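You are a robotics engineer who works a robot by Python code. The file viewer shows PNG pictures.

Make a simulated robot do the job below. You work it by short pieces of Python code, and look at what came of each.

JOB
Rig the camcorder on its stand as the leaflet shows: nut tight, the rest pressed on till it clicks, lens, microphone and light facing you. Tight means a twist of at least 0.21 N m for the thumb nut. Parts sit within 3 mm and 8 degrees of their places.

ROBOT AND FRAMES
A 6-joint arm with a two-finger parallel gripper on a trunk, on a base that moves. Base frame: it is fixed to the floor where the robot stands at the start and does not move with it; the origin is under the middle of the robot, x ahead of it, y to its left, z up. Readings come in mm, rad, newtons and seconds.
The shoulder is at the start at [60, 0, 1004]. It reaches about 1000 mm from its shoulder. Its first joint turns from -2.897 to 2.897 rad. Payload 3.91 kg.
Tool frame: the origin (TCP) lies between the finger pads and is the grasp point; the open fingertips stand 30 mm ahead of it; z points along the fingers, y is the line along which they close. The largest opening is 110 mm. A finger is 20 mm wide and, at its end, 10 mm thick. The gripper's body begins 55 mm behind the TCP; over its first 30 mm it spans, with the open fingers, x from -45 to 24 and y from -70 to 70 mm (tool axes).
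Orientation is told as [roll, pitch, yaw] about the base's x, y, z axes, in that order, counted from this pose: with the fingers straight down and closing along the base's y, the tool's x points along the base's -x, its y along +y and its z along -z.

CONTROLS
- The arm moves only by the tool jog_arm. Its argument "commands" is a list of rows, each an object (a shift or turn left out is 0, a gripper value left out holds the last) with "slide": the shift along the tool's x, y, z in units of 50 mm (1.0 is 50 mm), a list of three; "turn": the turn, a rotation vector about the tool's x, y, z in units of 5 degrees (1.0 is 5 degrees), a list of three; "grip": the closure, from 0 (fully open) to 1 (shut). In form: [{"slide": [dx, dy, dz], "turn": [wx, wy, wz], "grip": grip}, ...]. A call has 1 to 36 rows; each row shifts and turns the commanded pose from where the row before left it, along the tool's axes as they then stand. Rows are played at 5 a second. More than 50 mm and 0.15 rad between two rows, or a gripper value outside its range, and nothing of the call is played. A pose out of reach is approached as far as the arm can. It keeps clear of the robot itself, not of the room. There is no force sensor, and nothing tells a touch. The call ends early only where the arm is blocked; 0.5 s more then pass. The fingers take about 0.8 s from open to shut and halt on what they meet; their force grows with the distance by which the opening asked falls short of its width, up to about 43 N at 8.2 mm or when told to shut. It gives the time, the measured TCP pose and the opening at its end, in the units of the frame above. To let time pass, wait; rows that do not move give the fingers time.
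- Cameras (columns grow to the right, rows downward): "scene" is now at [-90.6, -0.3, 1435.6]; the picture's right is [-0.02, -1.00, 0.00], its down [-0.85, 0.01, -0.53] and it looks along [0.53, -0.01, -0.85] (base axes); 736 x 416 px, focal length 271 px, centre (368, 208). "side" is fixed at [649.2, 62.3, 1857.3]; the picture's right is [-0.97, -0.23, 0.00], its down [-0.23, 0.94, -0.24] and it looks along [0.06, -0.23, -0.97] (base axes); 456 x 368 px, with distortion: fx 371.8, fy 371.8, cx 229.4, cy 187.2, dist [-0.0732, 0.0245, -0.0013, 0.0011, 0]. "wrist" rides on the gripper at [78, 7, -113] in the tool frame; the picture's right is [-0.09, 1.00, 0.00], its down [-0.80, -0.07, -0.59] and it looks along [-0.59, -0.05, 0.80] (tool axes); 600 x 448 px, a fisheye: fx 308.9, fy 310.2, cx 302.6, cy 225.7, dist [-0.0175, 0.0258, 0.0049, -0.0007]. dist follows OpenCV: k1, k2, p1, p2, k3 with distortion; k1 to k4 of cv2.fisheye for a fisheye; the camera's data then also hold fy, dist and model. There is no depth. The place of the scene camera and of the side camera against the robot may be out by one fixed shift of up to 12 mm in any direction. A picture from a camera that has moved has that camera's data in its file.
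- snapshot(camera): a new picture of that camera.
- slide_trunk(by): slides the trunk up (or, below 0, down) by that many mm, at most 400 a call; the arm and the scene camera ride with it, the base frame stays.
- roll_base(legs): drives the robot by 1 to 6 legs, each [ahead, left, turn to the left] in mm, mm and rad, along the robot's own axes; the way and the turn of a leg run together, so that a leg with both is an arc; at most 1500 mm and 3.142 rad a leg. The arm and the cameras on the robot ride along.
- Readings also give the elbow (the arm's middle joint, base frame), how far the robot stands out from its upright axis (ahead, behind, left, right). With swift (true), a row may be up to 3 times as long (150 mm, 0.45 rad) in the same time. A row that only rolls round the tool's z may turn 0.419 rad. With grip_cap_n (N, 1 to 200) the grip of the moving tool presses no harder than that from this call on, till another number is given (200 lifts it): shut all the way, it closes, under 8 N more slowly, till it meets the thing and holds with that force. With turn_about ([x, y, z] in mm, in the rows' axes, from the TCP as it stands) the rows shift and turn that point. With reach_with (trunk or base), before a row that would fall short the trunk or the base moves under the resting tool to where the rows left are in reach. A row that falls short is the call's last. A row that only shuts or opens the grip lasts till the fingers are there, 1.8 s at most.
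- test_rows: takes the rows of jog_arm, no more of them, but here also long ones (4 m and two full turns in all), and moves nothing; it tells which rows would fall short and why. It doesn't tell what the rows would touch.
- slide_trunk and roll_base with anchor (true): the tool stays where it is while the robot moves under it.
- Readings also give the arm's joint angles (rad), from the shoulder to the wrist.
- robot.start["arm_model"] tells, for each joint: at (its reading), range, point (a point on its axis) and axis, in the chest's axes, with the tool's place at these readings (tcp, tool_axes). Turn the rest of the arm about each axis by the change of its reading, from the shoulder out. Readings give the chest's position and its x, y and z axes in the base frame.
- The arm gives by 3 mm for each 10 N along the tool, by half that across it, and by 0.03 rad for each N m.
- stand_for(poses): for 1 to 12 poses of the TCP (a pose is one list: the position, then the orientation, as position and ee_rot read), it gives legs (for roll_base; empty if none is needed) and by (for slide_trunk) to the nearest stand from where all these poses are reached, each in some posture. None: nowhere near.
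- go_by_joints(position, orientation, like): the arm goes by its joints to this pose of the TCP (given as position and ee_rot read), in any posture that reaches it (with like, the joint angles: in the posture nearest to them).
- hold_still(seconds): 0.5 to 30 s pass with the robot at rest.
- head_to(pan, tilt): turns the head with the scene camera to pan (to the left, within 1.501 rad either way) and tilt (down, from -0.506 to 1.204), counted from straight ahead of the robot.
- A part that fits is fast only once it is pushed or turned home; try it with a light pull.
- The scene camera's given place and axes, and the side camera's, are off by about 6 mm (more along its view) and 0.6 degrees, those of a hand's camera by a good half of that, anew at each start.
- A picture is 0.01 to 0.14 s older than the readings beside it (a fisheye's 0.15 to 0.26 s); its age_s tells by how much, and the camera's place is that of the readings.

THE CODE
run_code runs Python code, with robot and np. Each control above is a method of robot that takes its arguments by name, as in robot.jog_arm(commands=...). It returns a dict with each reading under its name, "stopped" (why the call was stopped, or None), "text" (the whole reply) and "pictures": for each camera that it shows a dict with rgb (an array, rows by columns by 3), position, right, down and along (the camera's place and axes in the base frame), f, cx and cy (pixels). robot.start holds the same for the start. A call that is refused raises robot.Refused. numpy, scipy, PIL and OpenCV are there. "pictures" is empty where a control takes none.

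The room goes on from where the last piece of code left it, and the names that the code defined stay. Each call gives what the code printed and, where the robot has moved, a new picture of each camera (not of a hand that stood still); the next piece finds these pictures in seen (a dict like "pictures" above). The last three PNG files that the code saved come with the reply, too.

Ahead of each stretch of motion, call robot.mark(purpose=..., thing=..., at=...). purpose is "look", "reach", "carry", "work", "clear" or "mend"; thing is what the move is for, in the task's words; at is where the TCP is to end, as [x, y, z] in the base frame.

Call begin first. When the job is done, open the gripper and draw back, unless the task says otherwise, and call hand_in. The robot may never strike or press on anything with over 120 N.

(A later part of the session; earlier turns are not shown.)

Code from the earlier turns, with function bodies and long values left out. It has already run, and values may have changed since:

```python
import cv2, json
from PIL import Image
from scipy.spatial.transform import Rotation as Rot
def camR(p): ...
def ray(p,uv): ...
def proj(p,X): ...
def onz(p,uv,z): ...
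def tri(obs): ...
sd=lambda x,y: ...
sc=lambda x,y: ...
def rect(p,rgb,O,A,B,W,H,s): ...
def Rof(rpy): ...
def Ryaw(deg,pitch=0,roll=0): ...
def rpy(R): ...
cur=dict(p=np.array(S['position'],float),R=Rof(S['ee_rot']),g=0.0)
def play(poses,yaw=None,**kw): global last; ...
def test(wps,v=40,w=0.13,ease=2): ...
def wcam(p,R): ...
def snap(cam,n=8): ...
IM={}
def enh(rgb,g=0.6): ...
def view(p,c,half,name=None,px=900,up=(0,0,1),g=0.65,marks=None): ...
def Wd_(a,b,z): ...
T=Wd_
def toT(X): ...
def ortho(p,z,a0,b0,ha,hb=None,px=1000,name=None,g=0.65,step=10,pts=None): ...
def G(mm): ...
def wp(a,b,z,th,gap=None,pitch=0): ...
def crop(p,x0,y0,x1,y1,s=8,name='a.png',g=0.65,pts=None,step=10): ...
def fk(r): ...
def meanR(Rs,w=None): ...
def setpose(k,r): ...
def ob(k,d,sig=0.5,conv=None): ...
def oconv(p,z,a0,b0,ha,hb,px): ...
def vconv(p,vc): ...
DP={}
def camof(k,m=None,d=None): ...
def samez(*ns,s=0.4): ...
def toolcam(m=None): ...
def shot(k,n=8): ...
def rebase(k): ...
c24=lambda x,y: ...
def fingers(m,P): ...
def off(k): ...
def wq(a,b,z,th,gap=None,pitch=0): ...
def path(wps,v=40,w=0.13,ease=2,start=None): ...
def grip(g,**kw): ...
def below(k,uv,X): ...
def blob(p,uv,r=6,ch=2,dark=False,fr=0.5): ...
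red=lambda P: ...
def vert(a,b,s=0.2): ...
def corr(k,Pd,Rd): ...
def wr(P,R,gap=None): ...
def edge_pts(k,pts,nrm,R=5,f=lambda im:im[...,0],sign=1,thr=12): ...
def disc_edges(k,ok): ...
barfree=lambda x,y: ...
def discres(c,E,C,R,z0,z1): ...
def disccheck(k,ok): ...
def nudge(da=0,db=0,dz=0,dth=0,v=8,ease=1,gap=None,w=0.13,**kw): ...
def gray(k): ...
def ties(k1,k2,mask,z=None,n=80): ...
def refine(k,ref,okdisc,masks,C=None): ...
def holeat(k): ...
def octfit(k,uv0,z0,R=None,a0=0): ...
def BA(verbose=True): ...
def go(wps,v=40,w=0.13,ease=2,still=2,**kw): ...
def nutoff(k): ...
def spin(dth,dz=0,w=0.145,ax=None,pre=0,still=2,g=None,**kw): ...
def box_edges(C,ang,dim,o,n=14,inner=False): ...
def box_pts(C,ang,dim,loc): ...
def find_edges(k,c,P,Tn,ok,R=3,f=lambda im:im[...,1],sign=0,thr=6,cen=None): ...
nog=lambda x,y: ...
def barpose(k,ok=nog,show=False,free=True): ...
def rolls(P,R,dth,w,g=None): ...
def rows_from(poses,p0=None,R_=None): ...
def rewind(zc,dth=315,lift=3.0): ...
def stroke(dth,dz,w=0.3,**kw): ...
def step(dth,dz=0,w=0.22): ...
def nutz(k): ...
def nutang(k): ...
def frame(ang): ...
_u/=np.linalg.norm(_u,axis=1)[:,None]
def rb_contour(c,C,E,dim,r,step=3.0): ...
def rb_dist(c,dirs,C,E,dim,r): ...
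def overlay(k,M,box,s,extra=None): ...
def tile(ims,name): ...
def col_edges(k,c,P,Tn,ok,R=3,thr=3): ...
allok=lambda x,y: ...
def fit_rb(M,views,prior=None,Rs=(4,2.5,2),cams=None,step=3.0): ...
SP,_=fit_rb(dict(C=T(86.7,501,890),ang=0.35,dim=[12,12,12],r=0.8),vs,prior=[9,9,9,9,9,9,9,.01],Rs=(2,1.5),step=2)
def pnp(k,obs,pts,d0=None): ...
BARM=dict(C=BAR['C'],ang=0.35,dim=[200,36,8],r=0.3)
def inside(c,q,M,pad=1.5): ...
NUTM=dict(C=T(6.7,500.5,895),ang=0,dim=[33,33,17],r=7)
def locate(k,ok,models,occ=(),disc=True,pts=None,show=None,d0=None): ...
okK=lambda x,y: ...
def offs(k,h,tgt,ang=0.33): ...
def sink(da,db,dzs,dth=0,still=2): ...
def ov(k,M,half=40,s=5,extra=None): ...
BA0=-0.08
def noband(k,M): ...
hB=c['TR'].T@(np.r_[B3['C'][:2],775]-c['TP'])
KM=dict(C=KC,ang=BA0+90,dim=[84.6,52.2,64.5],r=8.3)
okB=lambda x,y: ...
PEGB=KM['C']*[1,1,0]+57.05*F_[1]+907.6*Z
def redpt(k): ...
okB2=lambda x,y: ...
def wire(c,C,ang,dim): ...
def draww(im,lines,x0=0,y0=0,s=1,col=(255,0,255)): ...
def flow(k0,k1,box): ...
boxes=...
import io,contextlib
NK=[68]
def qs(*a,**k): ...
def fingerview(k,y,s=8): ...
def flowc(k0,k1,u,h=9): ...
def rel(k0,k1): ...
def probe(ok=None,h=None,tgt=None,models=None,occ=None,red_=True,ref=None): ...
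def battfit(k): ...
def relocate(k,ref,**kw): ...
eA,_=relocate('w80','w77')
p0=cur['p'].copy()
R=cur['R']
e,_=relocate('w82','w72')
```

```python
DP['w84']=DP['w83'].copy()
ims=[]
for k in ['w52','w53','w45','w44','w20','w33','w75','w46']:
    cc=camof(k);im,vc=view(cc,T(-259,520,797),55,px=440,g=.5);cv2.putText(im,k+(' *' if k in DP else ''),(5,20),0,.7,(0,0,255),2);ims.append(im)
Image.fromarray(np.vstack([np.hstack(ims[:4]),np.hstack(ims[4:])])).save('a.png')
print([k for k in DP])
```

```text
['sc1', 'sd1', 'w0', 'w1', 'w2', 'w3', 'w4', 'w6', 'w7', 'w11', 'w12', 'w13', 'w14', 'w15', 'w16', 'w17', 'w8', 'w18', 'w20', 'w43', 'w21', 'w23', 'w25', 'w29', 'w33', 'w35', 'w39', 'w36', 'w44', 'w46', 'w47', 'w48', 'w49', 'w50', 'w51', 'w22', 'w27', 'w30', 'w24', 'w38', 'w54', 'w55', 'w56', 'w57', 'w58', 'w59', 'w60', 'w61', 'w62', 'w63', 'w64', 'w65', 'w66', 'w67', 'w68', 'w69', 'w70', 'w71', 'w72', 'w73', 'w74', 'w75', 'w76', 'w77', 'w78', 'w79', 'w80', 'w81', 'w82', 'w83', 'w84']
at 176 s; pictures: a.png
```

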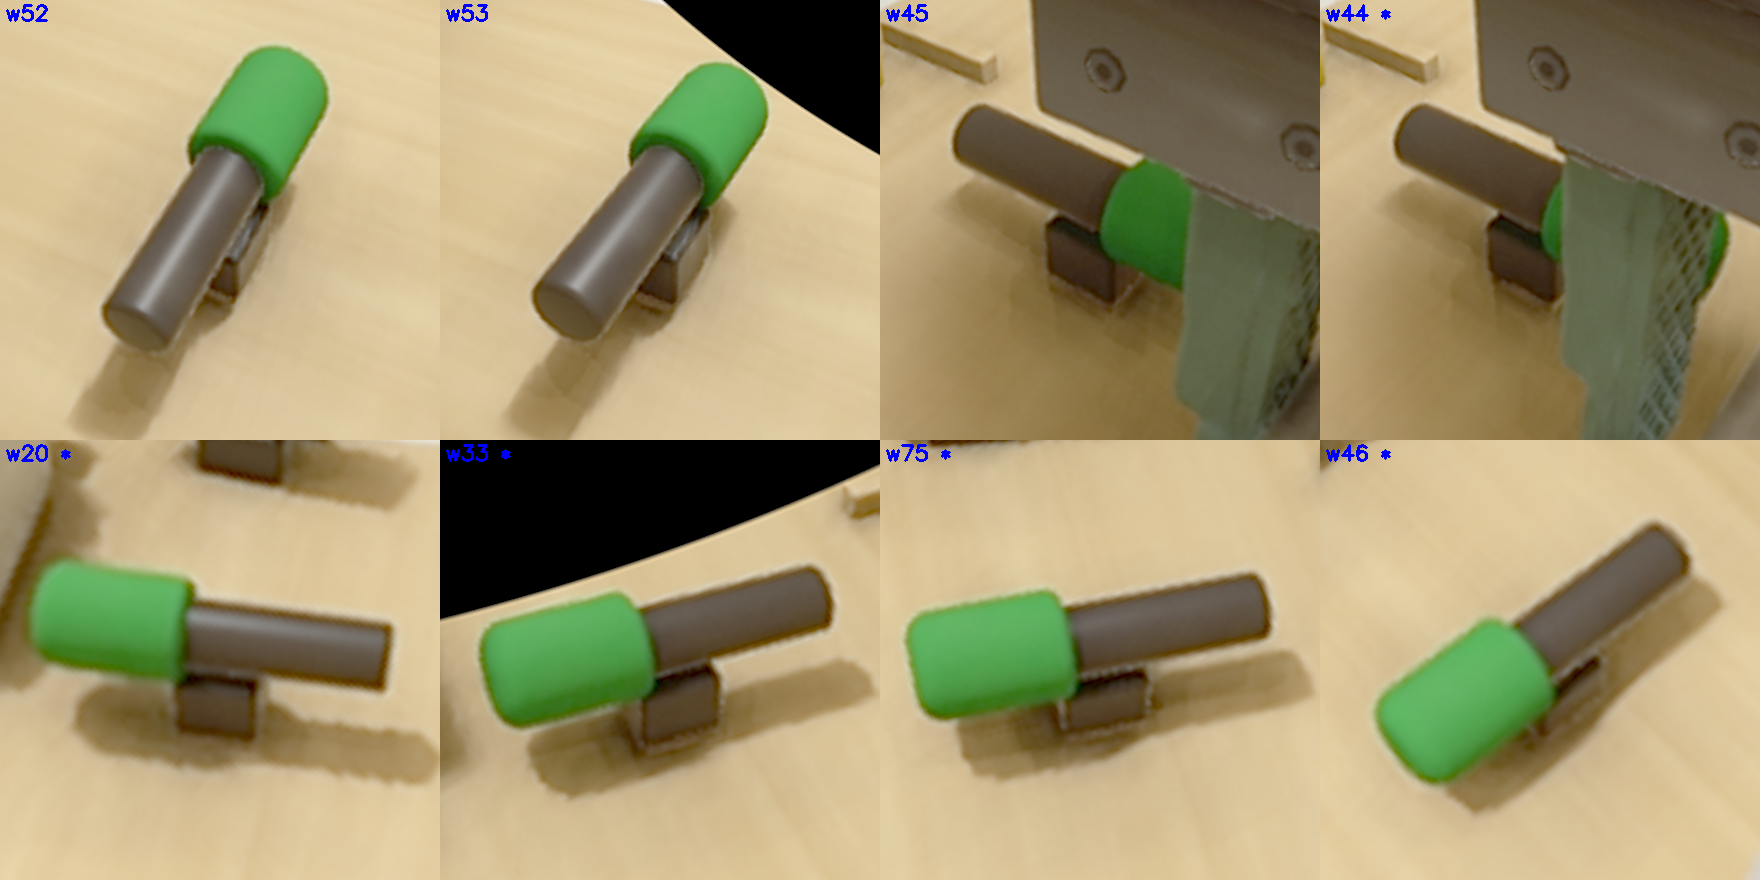

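```python
from scipy.spatial import ConvexHull
_rng=np.random.default_rng(0)
def prim_pts(p):
    if p['k']=='box':
        h=np.array(p['dim'])/2-p['r'];return p['C']+np.sign(_u)*h+_u*p['r']
    an=np.radians(np.arange(0,360,4));out=[]
    for sg in(-1,1):
        for t in np.radians(np.linspace(0,90,7)):
            rr=p['R']-p['r']+p['r']*np.cos(t);x=sg*(p['L']/2-p['r']+p['r']*np.sin(t));out.append(np.c_[x+0*an,rr*np.cos(an),rr*np.sin(an)])
    return p['C']+np.concatenate(out)
def prim_sd(p,X):
    q=X-p['C']
    if p['k']=='box': q=np.abs(q)-(np.array(p['dim'])/2-p['r'])
    else: q=np.c_[np.abs(q[:,0])-(p['L']/2-p['r']),np.hypot(q[:,1],q[:,2])-(p['R']-p['r'])]
    return np.linalg.norm(np.maximum(q,0),axis=1)+np.minimum(q.max(1),0)-p['r']
def prim_ray(p,o,d):
    t0=d@(p['C']-o);lo=t0-70;hi=t0+70;sd=lambda t:prim_sd(p,o+d*t[:,None])
    for i in range(32):
        m1=lo+(hi-lo)*.382;m2=lo+(hi-lo)*.618;m=sd(m1)<sd(m2);hi=np.where(m,m2,hi);lo=np.where(m,lo,m1)
    t=(lo+hi)/2;return sd(t),t
def hull_contour(c,P,step):
    C=P.mean(0);o=c['position'];d=C-o;D=np.linalg.norm(d);d/=D;e1=np.cross(d,[.3,.5,.1]);e1/=np.linalg.norm(e1);e2=np.cross(d,e1)
    Q=P-o;Q=np.c_[Q@e1,Q@e2]/(Q@d)[:,None];H=Q[ConvexHull(Q).vertices];H=np.r_[H,H[:1]]
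    s=np.r_[0,np.cumsum(np.linalg.norm(np.diff(H,axis=0),axis=1))];t=np.arange(0,s[-1],step/c['f'])
    f=lambda t:np.c_[np.interp(t%s[-1],s,H[:,0]),np.interp(t%s[-1],s,H[:,1])]
    W=lambda q:o+D*(d+q[:,:1]*e1+q[:,1:]*e2);Tn=W(f(t+1/c['f']))-W(f(t-1/c['f']))
    return W(f(t)),Tn/np.linalg.norm(Tn,axis=1)[:,None]
def contours(c,prims,X,E,step=2.0,margin=1.0):
    """E rows = local axes in base; outer silhouette only"""
    out=[];o=E@(c['position']-X)
    for i,p in enumerate(prims):
        P,Tn=hull_contour(c,X+prim_pts(p)@E,step);d=(P-c['position'])@E.T;d/=np.linalg.norm(d,axis=1)[:,None];keep=np.ones(len(P),bool)
        for j,q in enumerate(prims):
            if j!=i: keep&=prim_ray(q,o,d)[0]>margin
        out.append((P[keep],Tn[keep]))
    return out
def fit_shape(make,x0,sg,views,pose,vs=0.7,Rs=(4,2.5,2),step=2.0,names=None,cams=None,x_init=None):
    """x: parameters; make(x)->prims; pose(x)->(X,E); every view gets a small shift of its own"""
    x0=np.array(x0,float);n=len(x0);ks=list(views);z0=np.r_[x0,np.zeros(3*len(ks))];z=z0.copy();S=np.r_[sg,np.full(3*len(ks),vs)]
    if x_init is not None: z[:n]=x_init
    cams=cams or {k:camof(k) for k in ks}
    for R in Rs:
        Ed={};Dr={}
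        for i,k in enumerate(ks):
            X,E=pose(z[:n]);X=X+z[n+3*i:n+3*i+3]
            Ed[k]=[col_edges(k,cams[k],P,Tn,views[k],R) if len(P) else np.zeros((0,2)) for P,Tn in contours(cams[k],make(z[:n]),X,E,step)]
            Dr[k]=[ray(cams[k],e).reshape(-1,3) if len(e) else None for e in Ed[k]]
        def rawk(z,i):
            k=ks[i];X,E=pose(z[:n]);X=X+z[n+3*i:n+3*i+3];c=cams[k];o=E@(c['position']-X);r=[np.zeros(0)]
            for p,d in zip(make(z[:n]),Dr[k]):
                if d is not None:
                    s,t=prim_ray(p,o,d@E.T);r.append(s*c['f']/t/.4)
            return np.concatenate(r)
        for it in range(4):
            rs=[rawk(z,i) for i in range(len(ks))];J=[]
            for i in range(len(ks)):
                Ji=np.zeros((len(rs[i]),len(z)))
                for j in list(range(n))+[n+3*i,n+3*i+1,n+3*i+2]:
                    if S[j]>2e-3: dz=np.zeros(len(z));dz[j]=.05;Ji[:,j]=(rawk(z+dz,i)-rs[i])/.05
                J.append(Ji)
            r=np.concatenate(rs);J=np.concatenate(J);wt=1/np.sqrt(1+(r/(1+3/(1+it)))**2)
            Jw=np.r_[J*wt[:,None],np.diag(1/S)];z=z-np.linalg.lstsq(Jw,np.r_[r*wt,(z-z0)/S],rcond=None)[0]
    sd=np.sqrt(np.diag(np.linalg.pinv(Jw.T@Jw)))
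    print(', '.join('%s %.2f±%.2f'%(a,b,s) for a,b,s in zip(names or range(n),z,sd)),'| mad px',(np.median(np.abs(r))*.4).round(2))
    sh={k:z[n+3*i:n+3*i+3] for i,k in enumerate(ks)}
    print({k:(toT(sh[k]).round(1).tolist(),[len(e) for e in Ed[k]]) for k in ks})
    return z[:n],Ed,sh
def show_shape(k,prims,X,E,half=50,s=5,c=None,Ed=None,ctr=None):
    c=c or camof(k);u=proj(c,X+(np.array([0,0,20.]) if ctr is None else ctr)@E);box=(u[0]-half,u[1]-half,u[0]+half,u[1]+half)
    im=crop(IM[k],*box,s,None,g=.55)
    for p in prims:
        P,_=hull_contour(c,X+prim_pts(p)@E,1.5);q=proj(c,P);draww(im,[np.r_[q,q[:1]]],box[0],box[1],s)
    if Ed is not None:
        for e in np.concatenate(Ed): cv2.circle(im,(int((e[0]-box[0])*s),int((e[1]-box[1])*s)),1,(0,0,255),-1)
    cv2.putText(im,k,(5,im.shape[0]-8),0,.6,(0,0,255),2);return im
MN=['a','b','z','ang','Lf','Wf','Hf','zax','Rt','xr','Rh','x0','x1','rh']
def mic(x):
    Lf,Wf,Hf,zax,Rt,xr,Rh,x0,x1,rh=x[4:14]
    return [dict(k='box',C=np.array([0,0,Hf/2]),dim=[Lf,Wf,Hf],r=.6),dict(k='cyl',C=np.array([(xr+x0+5)/2,0,zax]),L=x0+5-xr,R=Rt,r=1.5),dict(k='cyl',C=np.array([(x0+x1)/2,0,zax]),L=x1-x0,R=Rh,r=rh)]
upose=lambda x:(T(*x[:3]),frame(x[3]))
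xm0=np.array([-259,520,775,-90,20,20,18,26,8,-44,13,7,43,5.])
ims=[show_shape(k,mic(xm0),*upose(xm0),half=h,s=220/h) for k,h in [('w52',75),('w53',85),('w45',75),('w44',65),('w20',45),('w33',55),('w75',60),('w46',55)]]
Image.fromarray(np.vstack([np.hstack([i[:438,:438] for i in ims[:4]]),np.hstack([i[:438,:438] for i in ims[4:]])])).save('a.png')
```

```text
at 176 s; pictures: a.png
```

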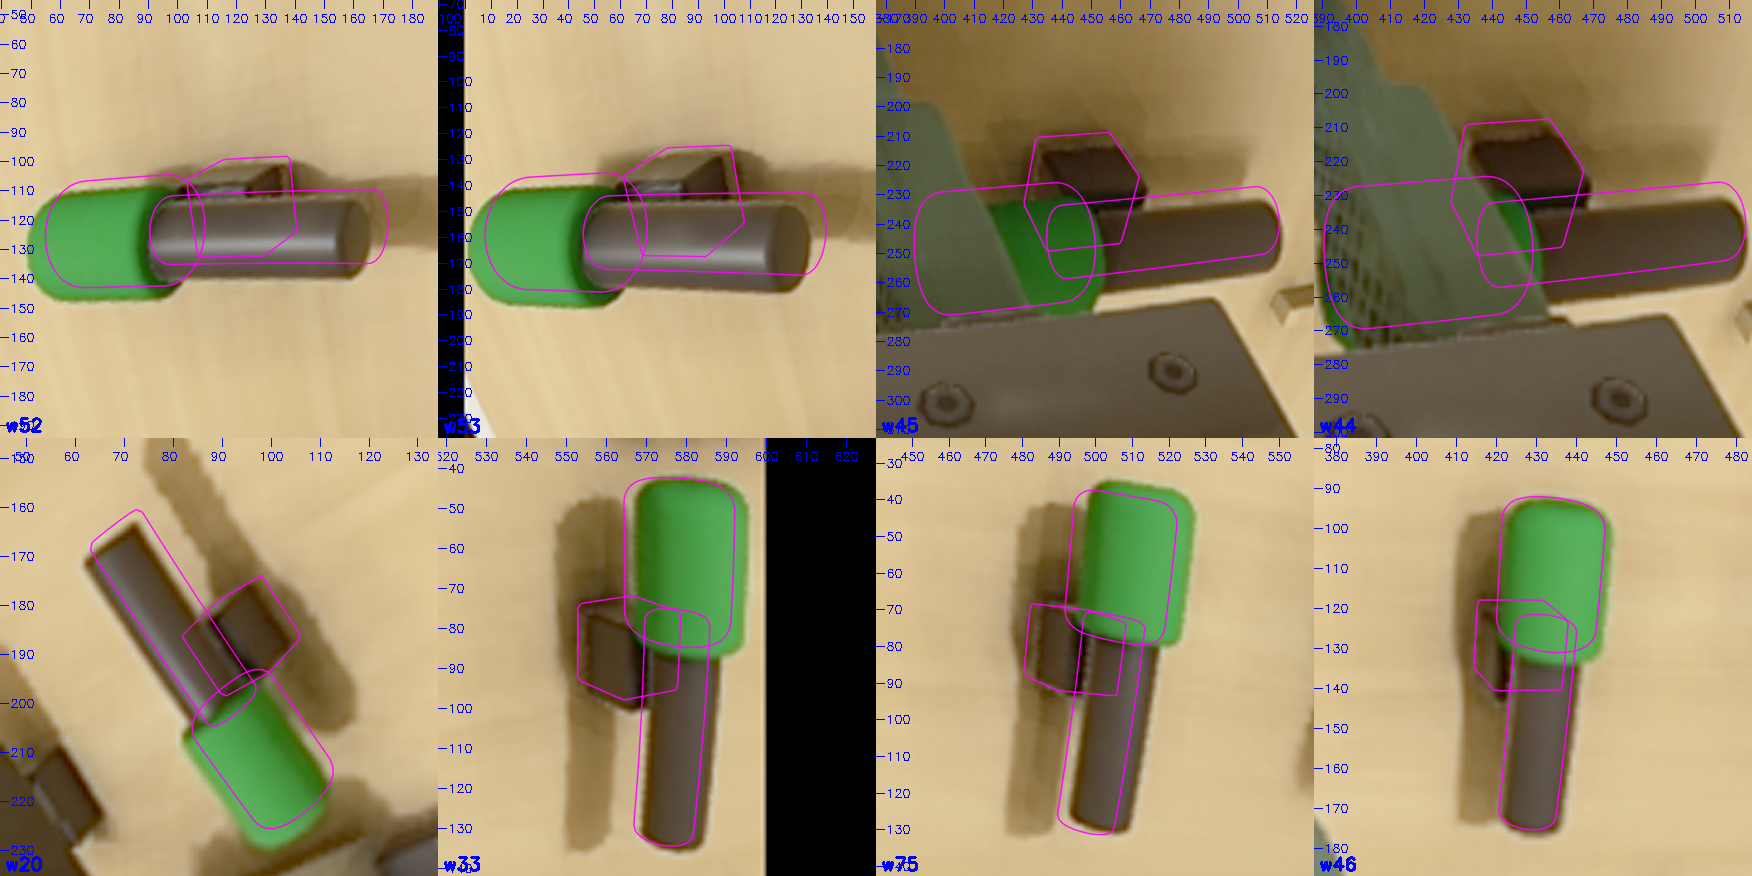

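```python
xm1=xm0.copy();xm1[2]=775;xm1[6]=21;xm1[7]=30.5;xm1[9]=-42
vw={'w52':allok,'w53':allok,'w45':lambda x,y:x>425 and y<262,'w44':lambda x,y:x>432 and y<262 and not(x<457 and y>228),'w20':allok,'w23':allok,'w33':allok,'w75':allok,'w46':allok,'w49':allok}
t0=__import__('time').time()
xm,Ed,sh=fit_shape(mic,xm1,[3,3,1,3,3,3,3,3,2,3,2,3,3,2],vw,upose,vs=1.0,Rs=(4,2.5,1.8),names=MN)
print(__import__('time').time()-t0)
ims=[show_shape(k,mic(xm),upose(xm)[0]+sh[k],upose(xm)[1],half=h,s=220/h,Ed=Ed[k]) for k,h in [('w52',75),('w53',85),('w45',60),('w44',55),('w20',45),('w33',55),('w75',60),('w46',55)]]
Image.fromarray(np.vstack([np.hstack([i[:438,:438] for i in ims[:4]]),np.hstack([i[:438,:438] for i in ims[4:]])])).save('a.png')
```

```text
a -258.09±0.34, b 520.41±0.31, z 775.87±0.46, ang -90.08±0.04, Lf 19.60±0.12, Wf 20.46±0.14, Hf 21.97±0.26, zax 30.06±0.14, Rt 8.40±0.02, xr -41.61±0.09, Rh 13.22±0.03, x0 6.06±0.22, x1 45.51±0.14, rh 6.50±0.25 | mad px 0.11
{'w52': ([0.3, -0.5, 0.2], [21, 51, 60]), 'w53': ([0.0, 0.5, 0.2], [28, 57, 57]), 'w45': ([-0.8, -0.4, 0.2], [28, 56, 1]), 'w44': ([-0.4, -0.6, 0.1], [21, 61, 0]), 'w20': ([-0.6, -0.6, -0.1], [17, 35, 36]), 'w23': ([0.2, -0.1, -0.4], [17, 38, 39]), 'w33': ([0.4, 1.0, 0.0], [22, 40, 43]), 'w75': ([-0.5, -1.2, 2.0], [17, 46, 49]), 'w46': ([-0.8, 1.3, -0.8], [13, 42, 43]), 'w49': ([-0.2, -1.3, -0.5], [13, 43, 44])}
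31.42072319984436
at 176 s; pictures: a.png
```

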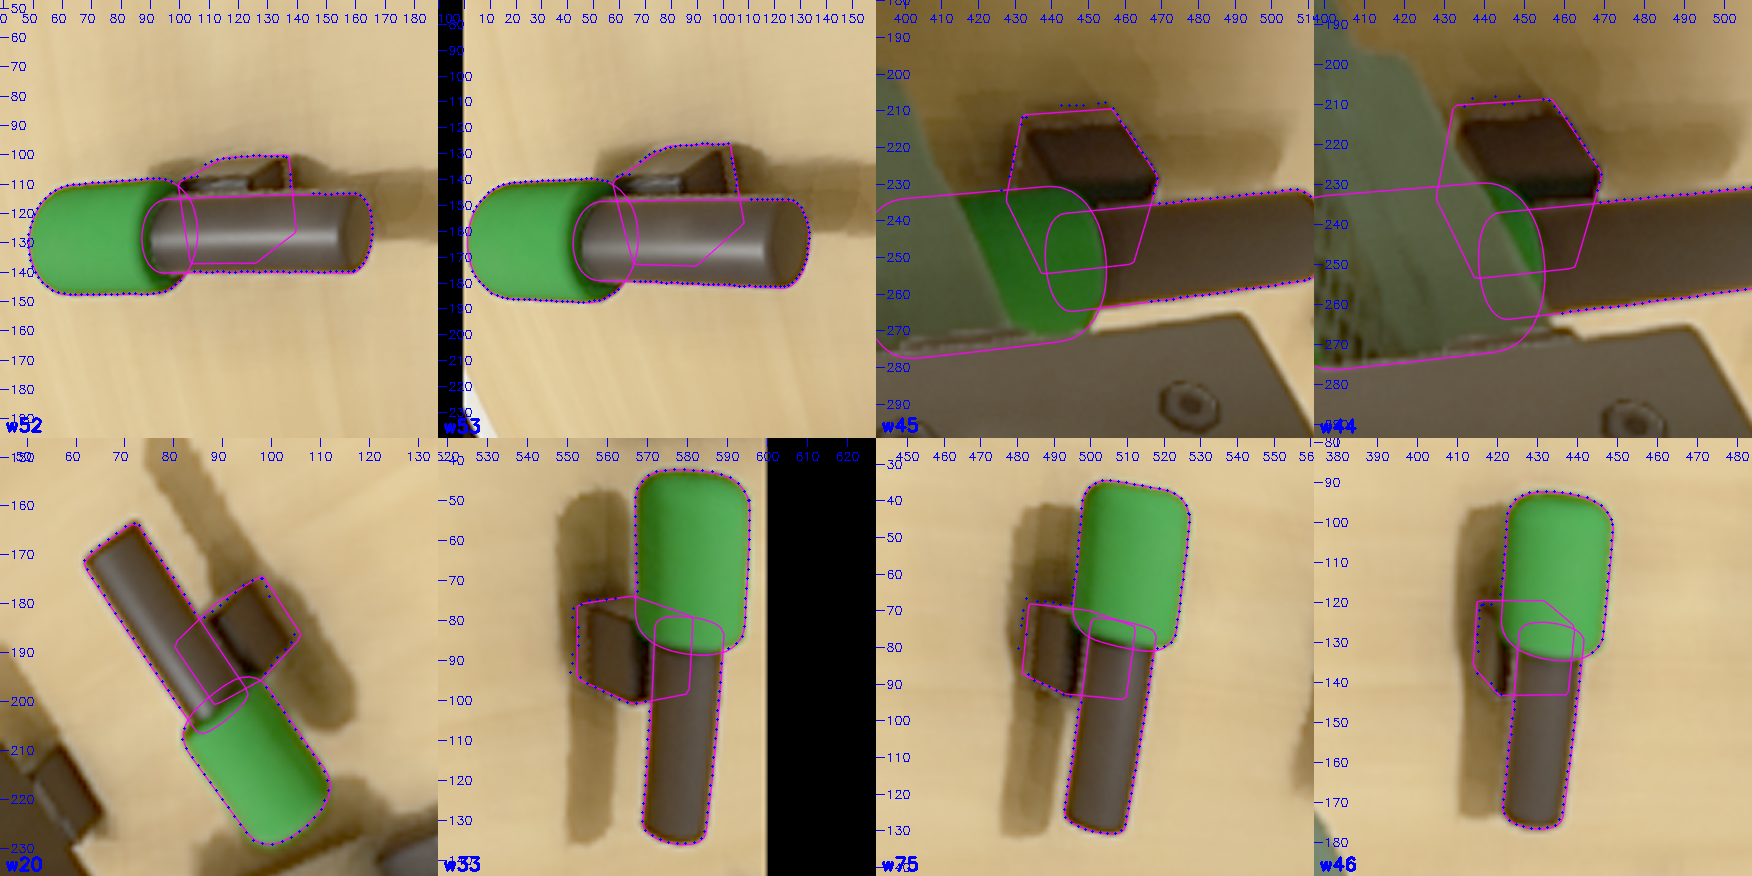

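```python
ims=[]
for k in ['w53','w45','w44','w33','w75','w20']:
    cc=camof(k);im,vc=view(cc,T(-258,520.4,786),24,px=560,g=.55);cv2.putText(im,k,(5,20),0,.7,(0,0,255),2);ims.append(im)
Image.fromarray(np.vstack([np.hstack(ims[:3]),np.hstack(ims[3:])])).save('a.png')
ims=[]
for k in ['w43','w44','w45','w46','w20','w75','w1','w0']:
    cc=camof(k);im,vc=view(cc,T(-368,515,805),55,px=440,g=.5);cv2.putText(im,k,(5,20),0,.7,(0,0,255),2);ims.append(im)
Image.fromarray(np.vstack([np.hstack(ims[:4]),np.hstack(ims[4:])])).save('b.png')
```

```text
at 176 s; pictures: a.png, b.png
```

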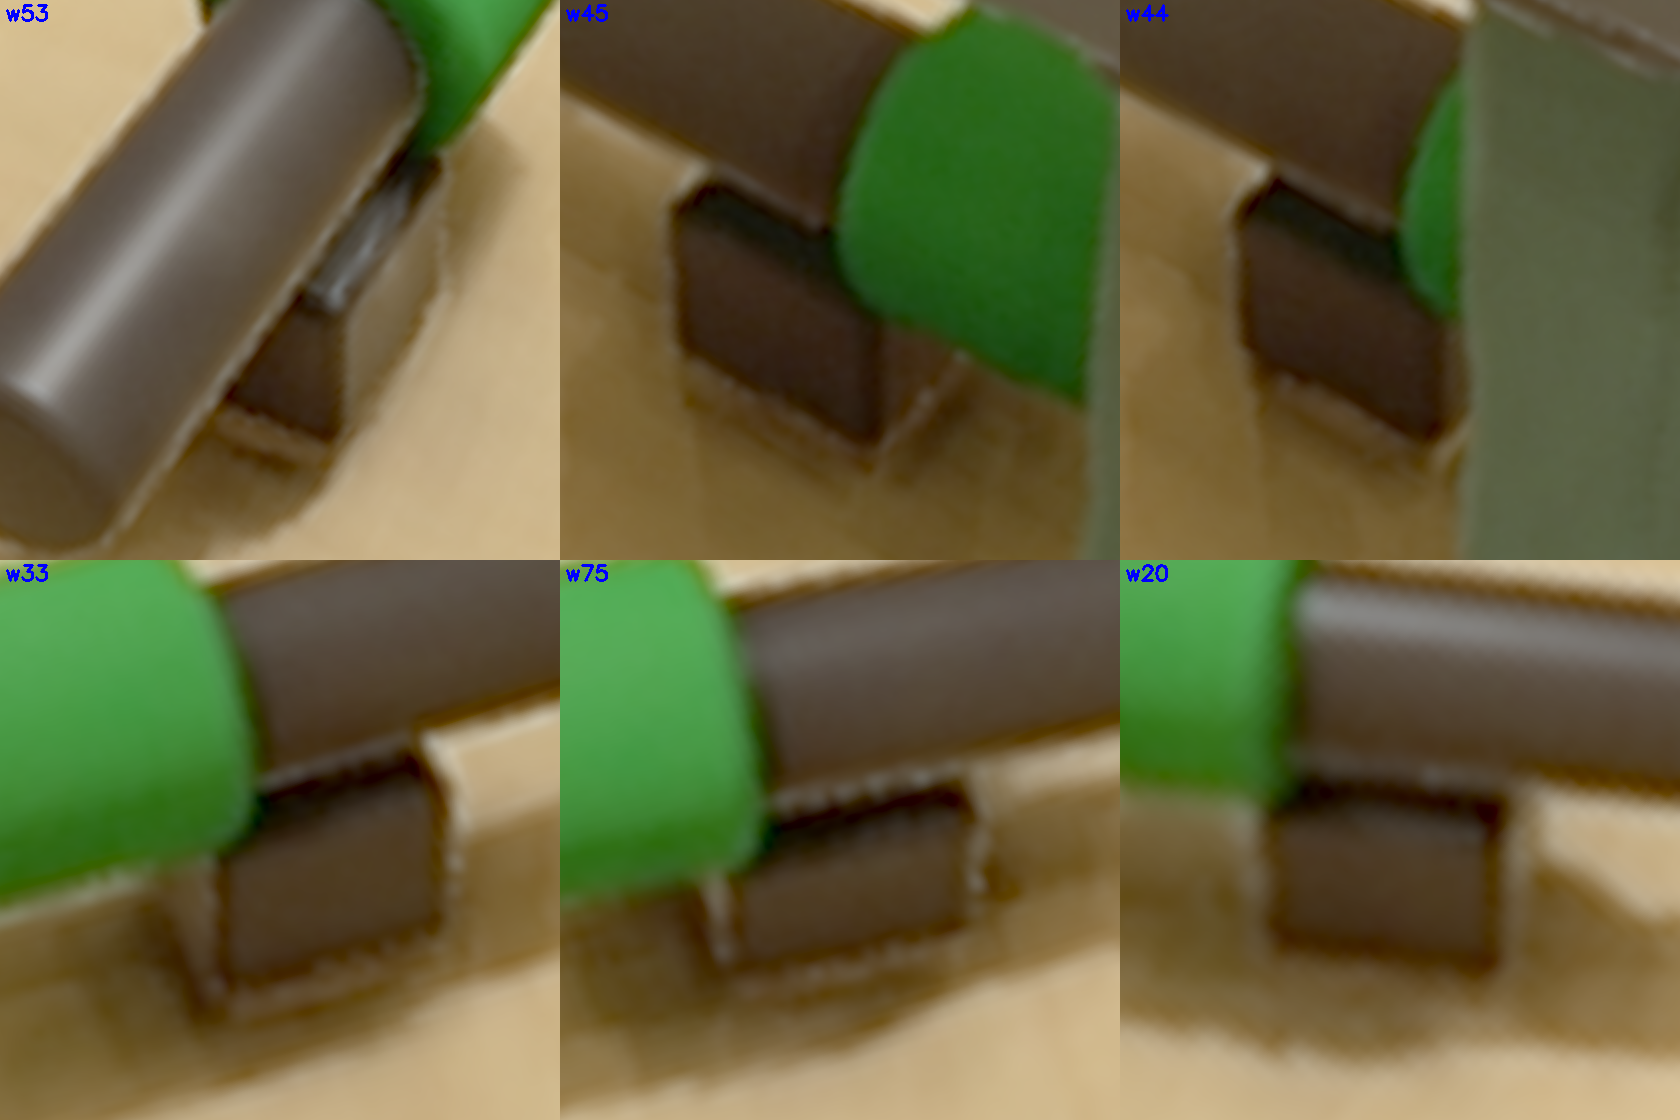

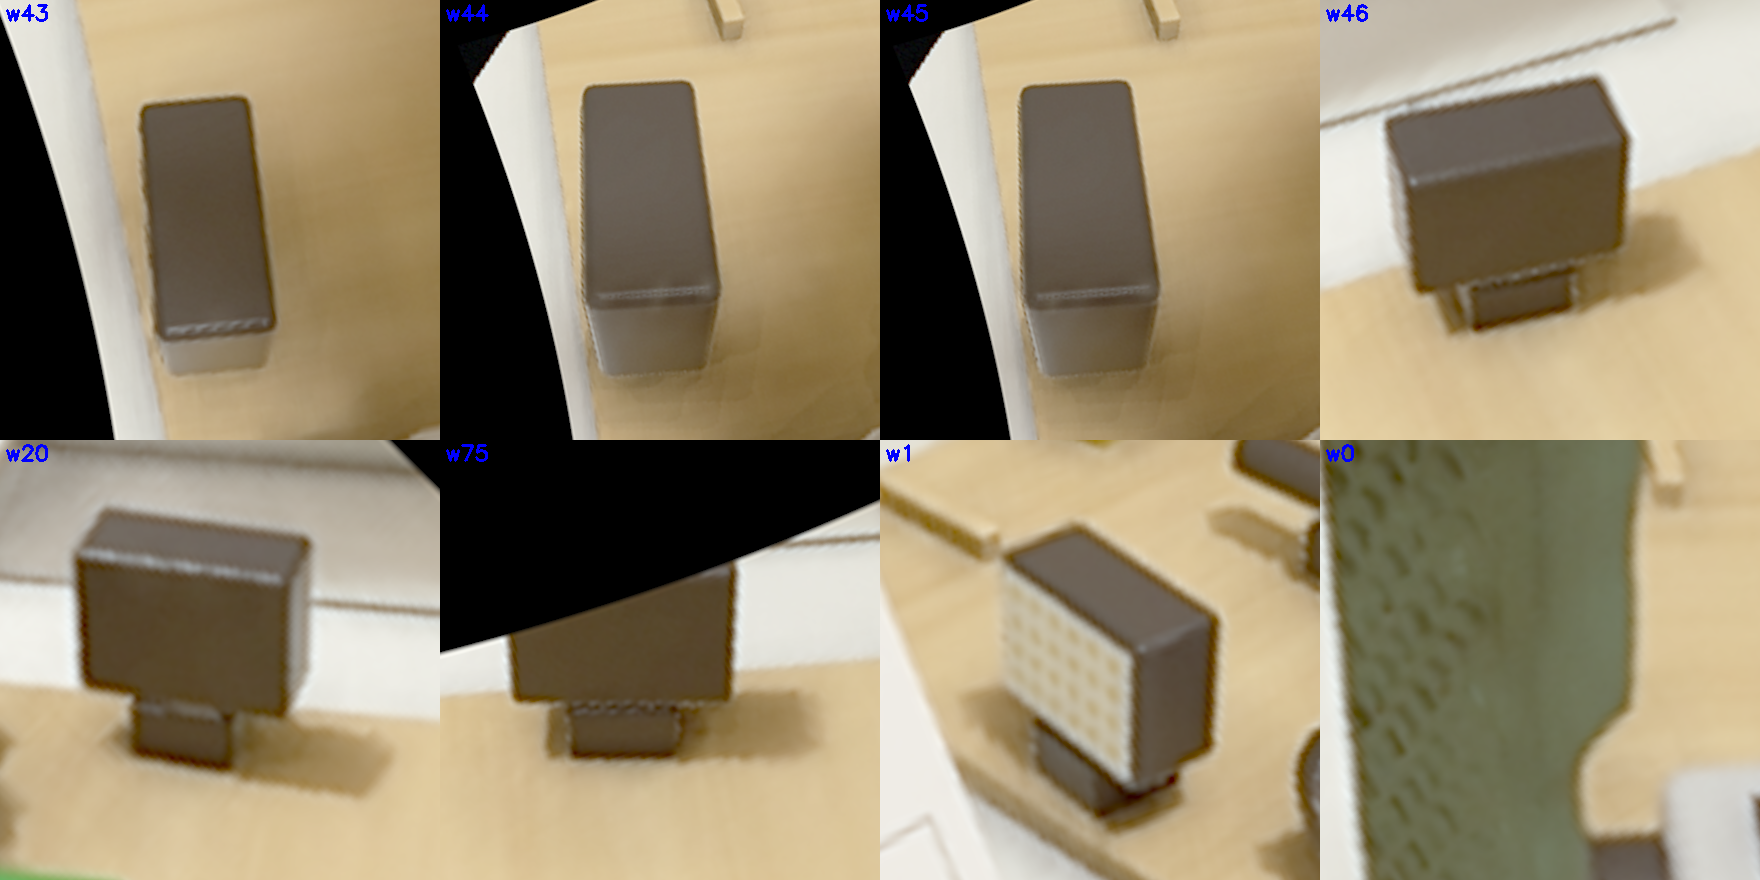

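```python
xm1=xm.copy();xm1[2]=781;xm1[6]=xm[6]+xm[2]-781;xm1[7]=xm[7]+xm[2]-781
vw2={k:vw[k] for k in ['w52','w53','w45','w44','w20','w33','w75']}
xm,Ed,sh=fit_shape(mic,xm1,[3,3,1.5,3,1,1,2,2,.3,1,.3,1,1,1],vw2,upose,vs=1.0,Rs=(2,1.5),names=MN)
ims=[show_shape(k,mic(xm),upose(xm)[0]+sh[k],upose(xm)[1],half=h,s=280/h,Ed=Ed[k],ctr=np.array([0,0,10.])) for k,h in [('w53',35),('w45',30),('w44',30),('w20',20),('w33',25),('w75',25)]]
Image.fromarray(np.vstack([np.hstack([i[:558,:558] for i in ims[:3]]),np.hstack([i[:558,:558] for i in ims[3:]])])).save('a.png')
ims=[]
for k in ['w54','w55','w63','w65','w75','w79']:
    cc=camof(k);im=ortho(cc,949,-69.5,488.5,22,px=560,g=.7,step=5);cv2.putText(im,k,(5,550),0,.7,(0,0,255),2);ims.append(im)
Image.fromarray(np.vstack([np.hstack(ims[:3]),np.hstack(ims[3:])])).save('b.png')
```

```text
a -257.99±0.39, b 520.42±0.38, z 780.73±0.52, ang -90.00±0.04, Lf 20.11±0.12, Wf 20.99±0.14, Hf 17.28±0.24, zax 25.60±0.13, Rt 8.43±0.03, xr -41.58±0.11, Rh 13.21±0.04, x0 5.94±0.27, x1 45.64±0.17, rh 6.75±0.29 | mad px 0.1
{'w52': ([0.0, -0.2, 0.2], [20, 52, 60]), 'w53': ([-0.3, 0.7, 0.1], [28, 58, 56]), 'w45': ([-0.5, -0.4, -0.4], [32, 54, 2]), 'w44': ([-0.0, -0.4, -0.7], [29, 59, 0]), 'w20': ([-0.3, -0.4, -0.2], [18, 35, 36]), 'w33': ([0.3, 0.9, -0.4], [20, 40, 42]), 'w75': ([-0.8, -1.0, 1.2], [19, 46, 47])}
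at 176 s; pictures: a.png, b.png
```

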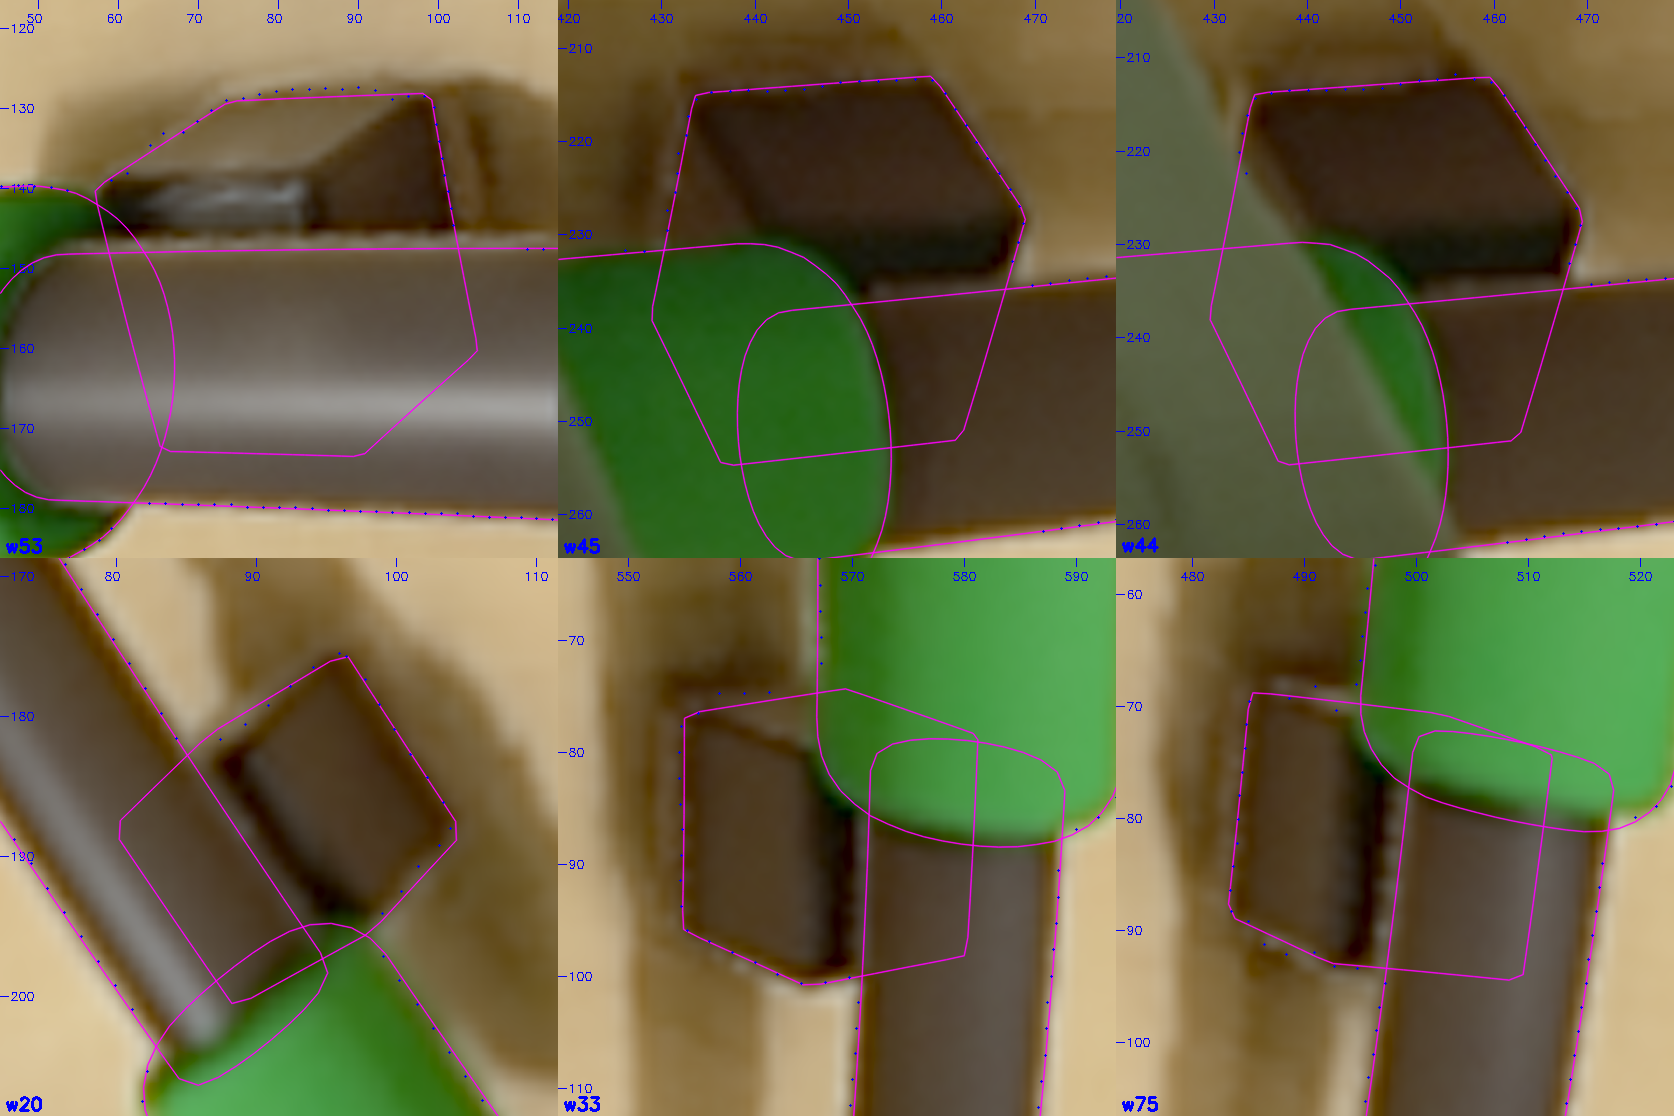

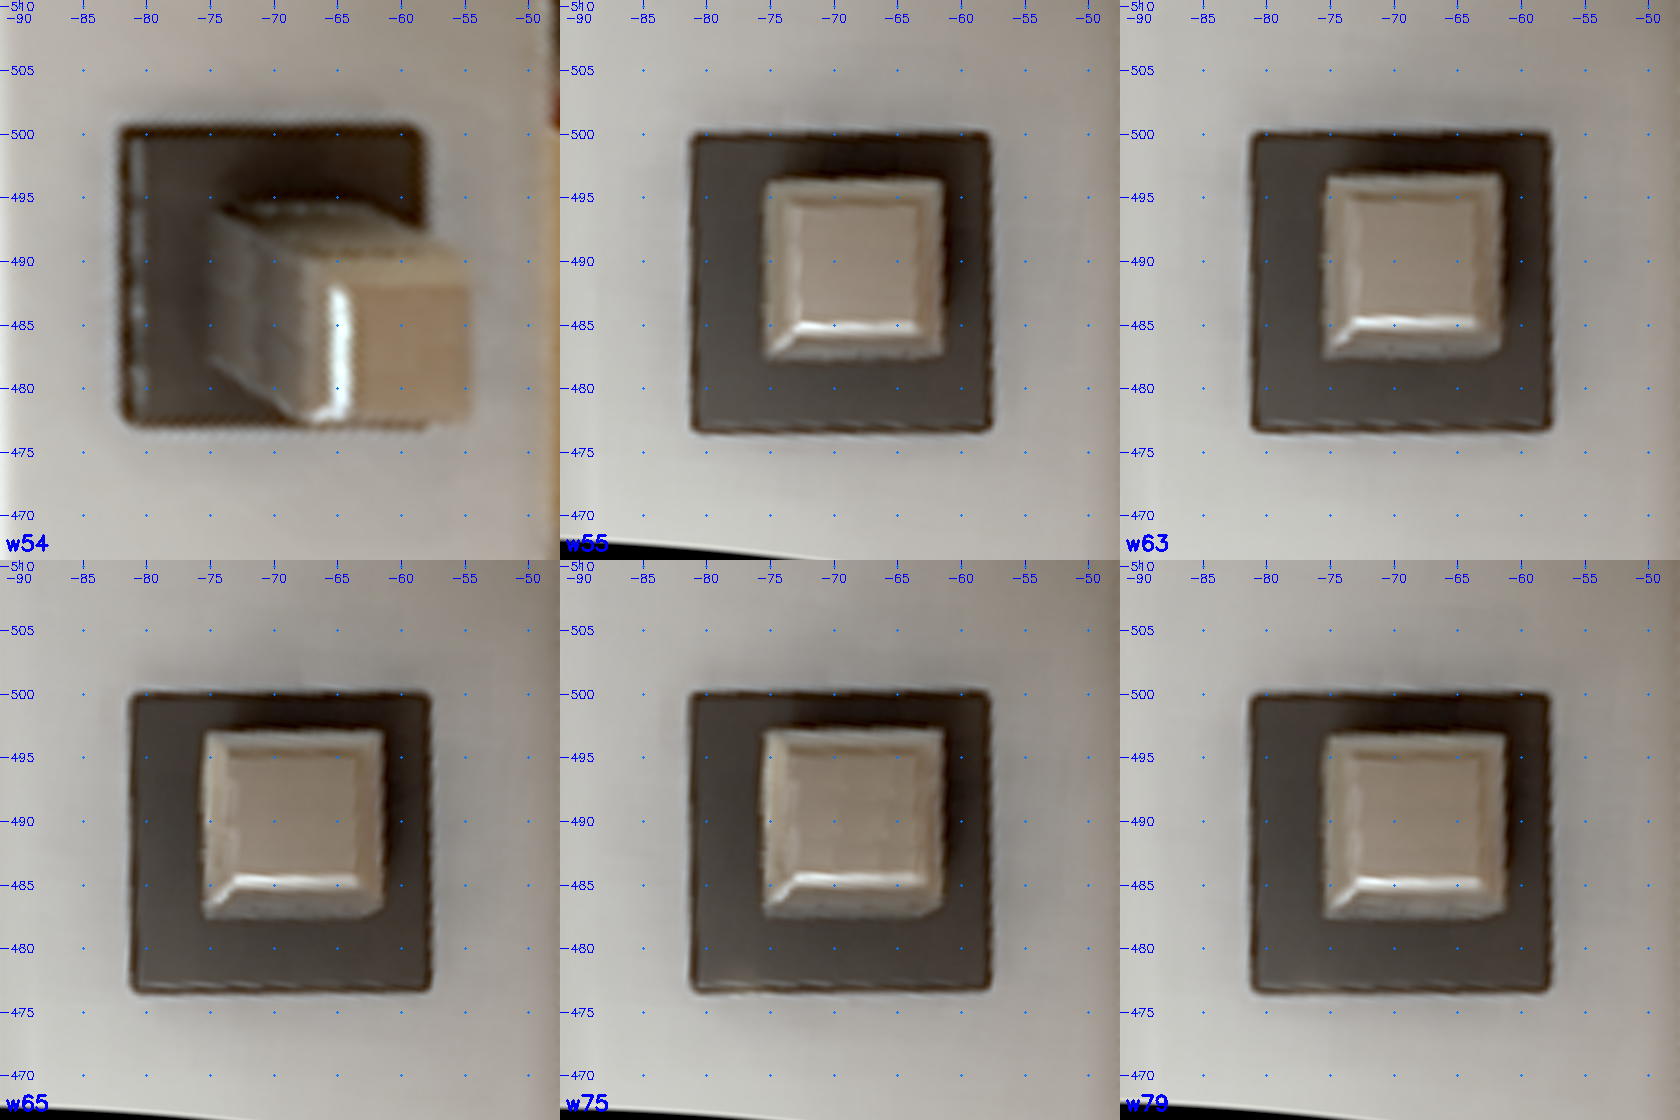

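```python
MPEG=T(-69.45,488.4,963)
wps=[wq(-69.6,556,985,0,46),wq(-150,543,988,0,46),wq(-250,526.5,915,0,40),wq(-258,525.9,848,0,40)]
ps,y=path(wps,v=32)
for q,Q,g in ps: print(toT(q).round(0),round(g,2))
```

```text
[-68. 555. 952.] 0.64
[-68. 555. 972.] 0.64
[-83. 553. 989.] 0.58
[-112.  549.  990.] 0.58
[-141.  544.  990.] 0.58
[-170.  539.  986.] 0.64
[-196.  535.  974.] 0.64
[-220.  531.  957.] 0.64
[-240.  527.  936.] 0.64
[-251.  526.  909.] 0.64
[-255.  526.  879.] 0.64
[-257.  525.  860.] 0.64
[-257.  525.  850.] 0.64
at 176 s; pictures: none, as the robot has not moved
```

```python
robot.mark(purpose='clear',thing='battery',at=list(map(float,T(-69.6,556,945))))
p0=cur['p'].copy();R=cur['R']
play([(p0+T(0,0,-1.4),R,G(46))]*3,cur['yaw'])
robot.mark(purpose='reach',thing='microphone',at=list(map(float,T(-258,525.9,811))))
go([wq(-69.6,556,985,0,46),wq(-150,543,988,0,46),wq(-250,526.5,915,0,46),wq(-258,525.9,848,0,40)],v=34)
shot('w85');NK[0]=86
Image.fromarray(show_shape('w85',mic(xm),*upose(xm),half=80,s=6)).save('a.png')
```

```text
t 177.3 pos [473.8, -300.3, 939.0] err [ 2.2  0.4 -2.2] rot err [-0.003 -0.001 -0.005] gap 46.1 q [0.499, 0.656, 0.0, 1.461, -0.002, 1.021, 0.192] stopped None
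t 180.3 pos [572.4, -135.9, 847.8] err [ 3.5 -0.  -2.2] rot err [ 0.001  0.002 -0.003] gap 40.2 q [0.136, 0.841, 0.0, 1.449, 0.002, 0.855, 0.553] stopped None
w85 TCP(table) [-259.45  527.8   847.03] roll,pitch [-0.04  0.22] theta -0.09 | minus cmd [-2.45  2.4  -2.97]
at 180 s; pictures: scene, wrist, side, a.png
```

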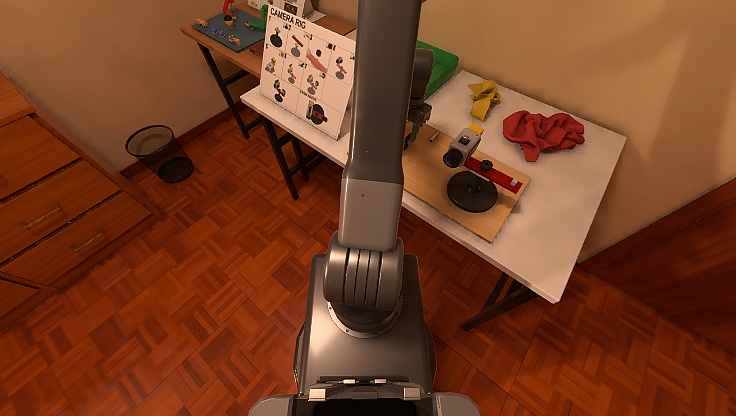

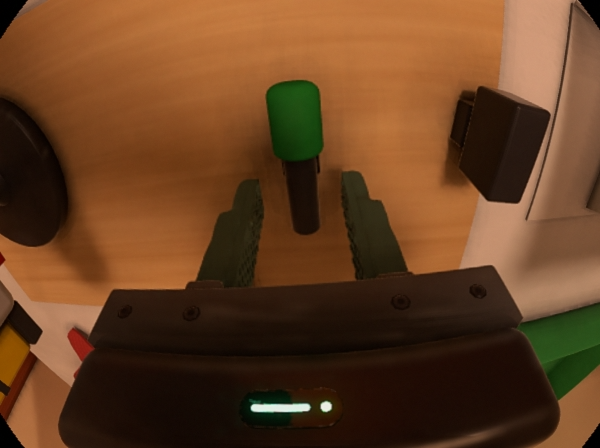

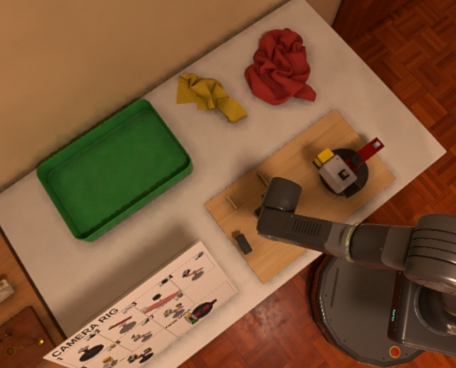

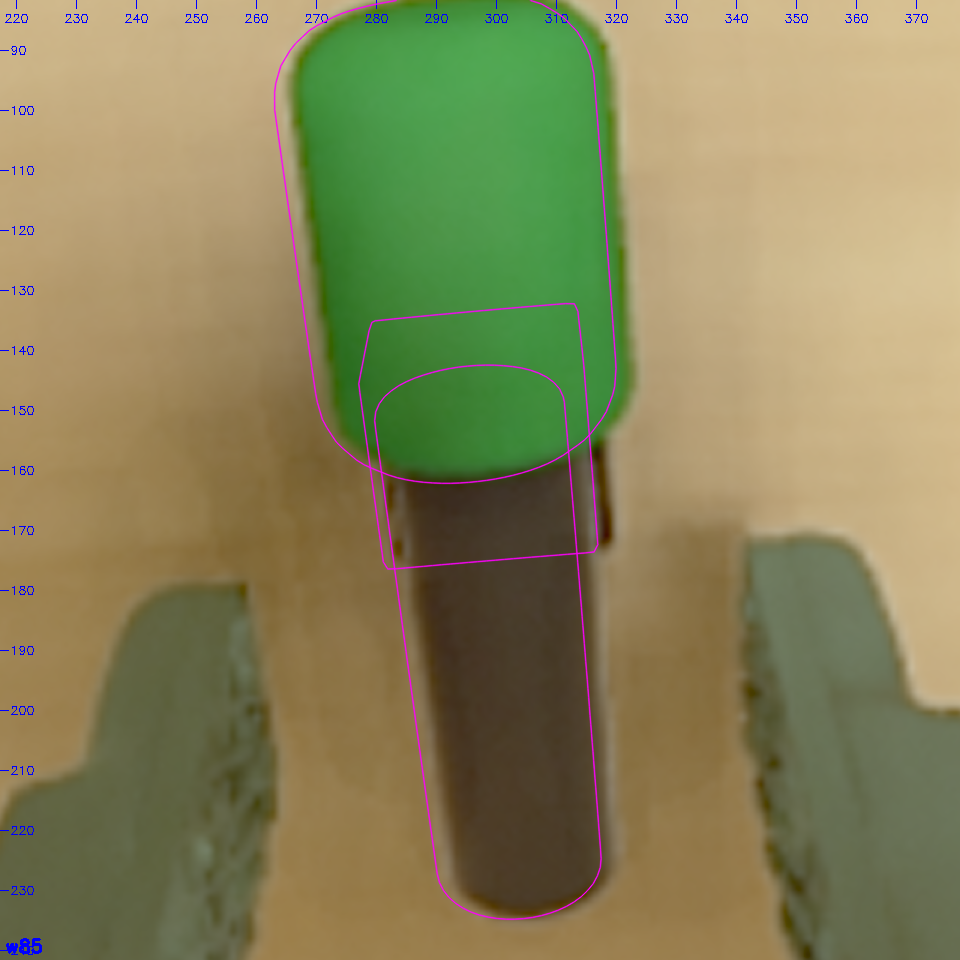

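```python
im,vc=view(camof('w85'),T(-90,557,900),35,px=900,g=.5);Image.fromarray(im).save('b.png')
sgm=np.r_[3,3,1.0,2,np.full(10,1e-3)]
x85,Ed,sh=fit_shape(mic,xm,sgm,{'w85':allok},upose,vs=1e-3,Rs=(4,2,1.5),names=MN[:4])
c=camof('w85');X,E=upose(x85);print('foot bottom in tool',(c['TR'].T@(X-c['TP'])).round(2),'table offset',toT(X-c['TP']).round(2))
Image.fromarray(show_shape('w85',mic(x85),X,E,half=85,s=5,Ed=Ed['w85'])).save('a.png')
```

```text
a -259.36±0.02, b 520.19±0.05, z 780.83±0.13, ang -90.10±0.05 | mad px 0.12
{'w85': ([0.0, 0.0, 0.0], [16, 68, 96])}
foot bottom in tool [ 7.35 -0.06 66.23] table offset [  0.09  -7.6  -66.2 ]
at 180 s; pictures: b.png, a.png
```

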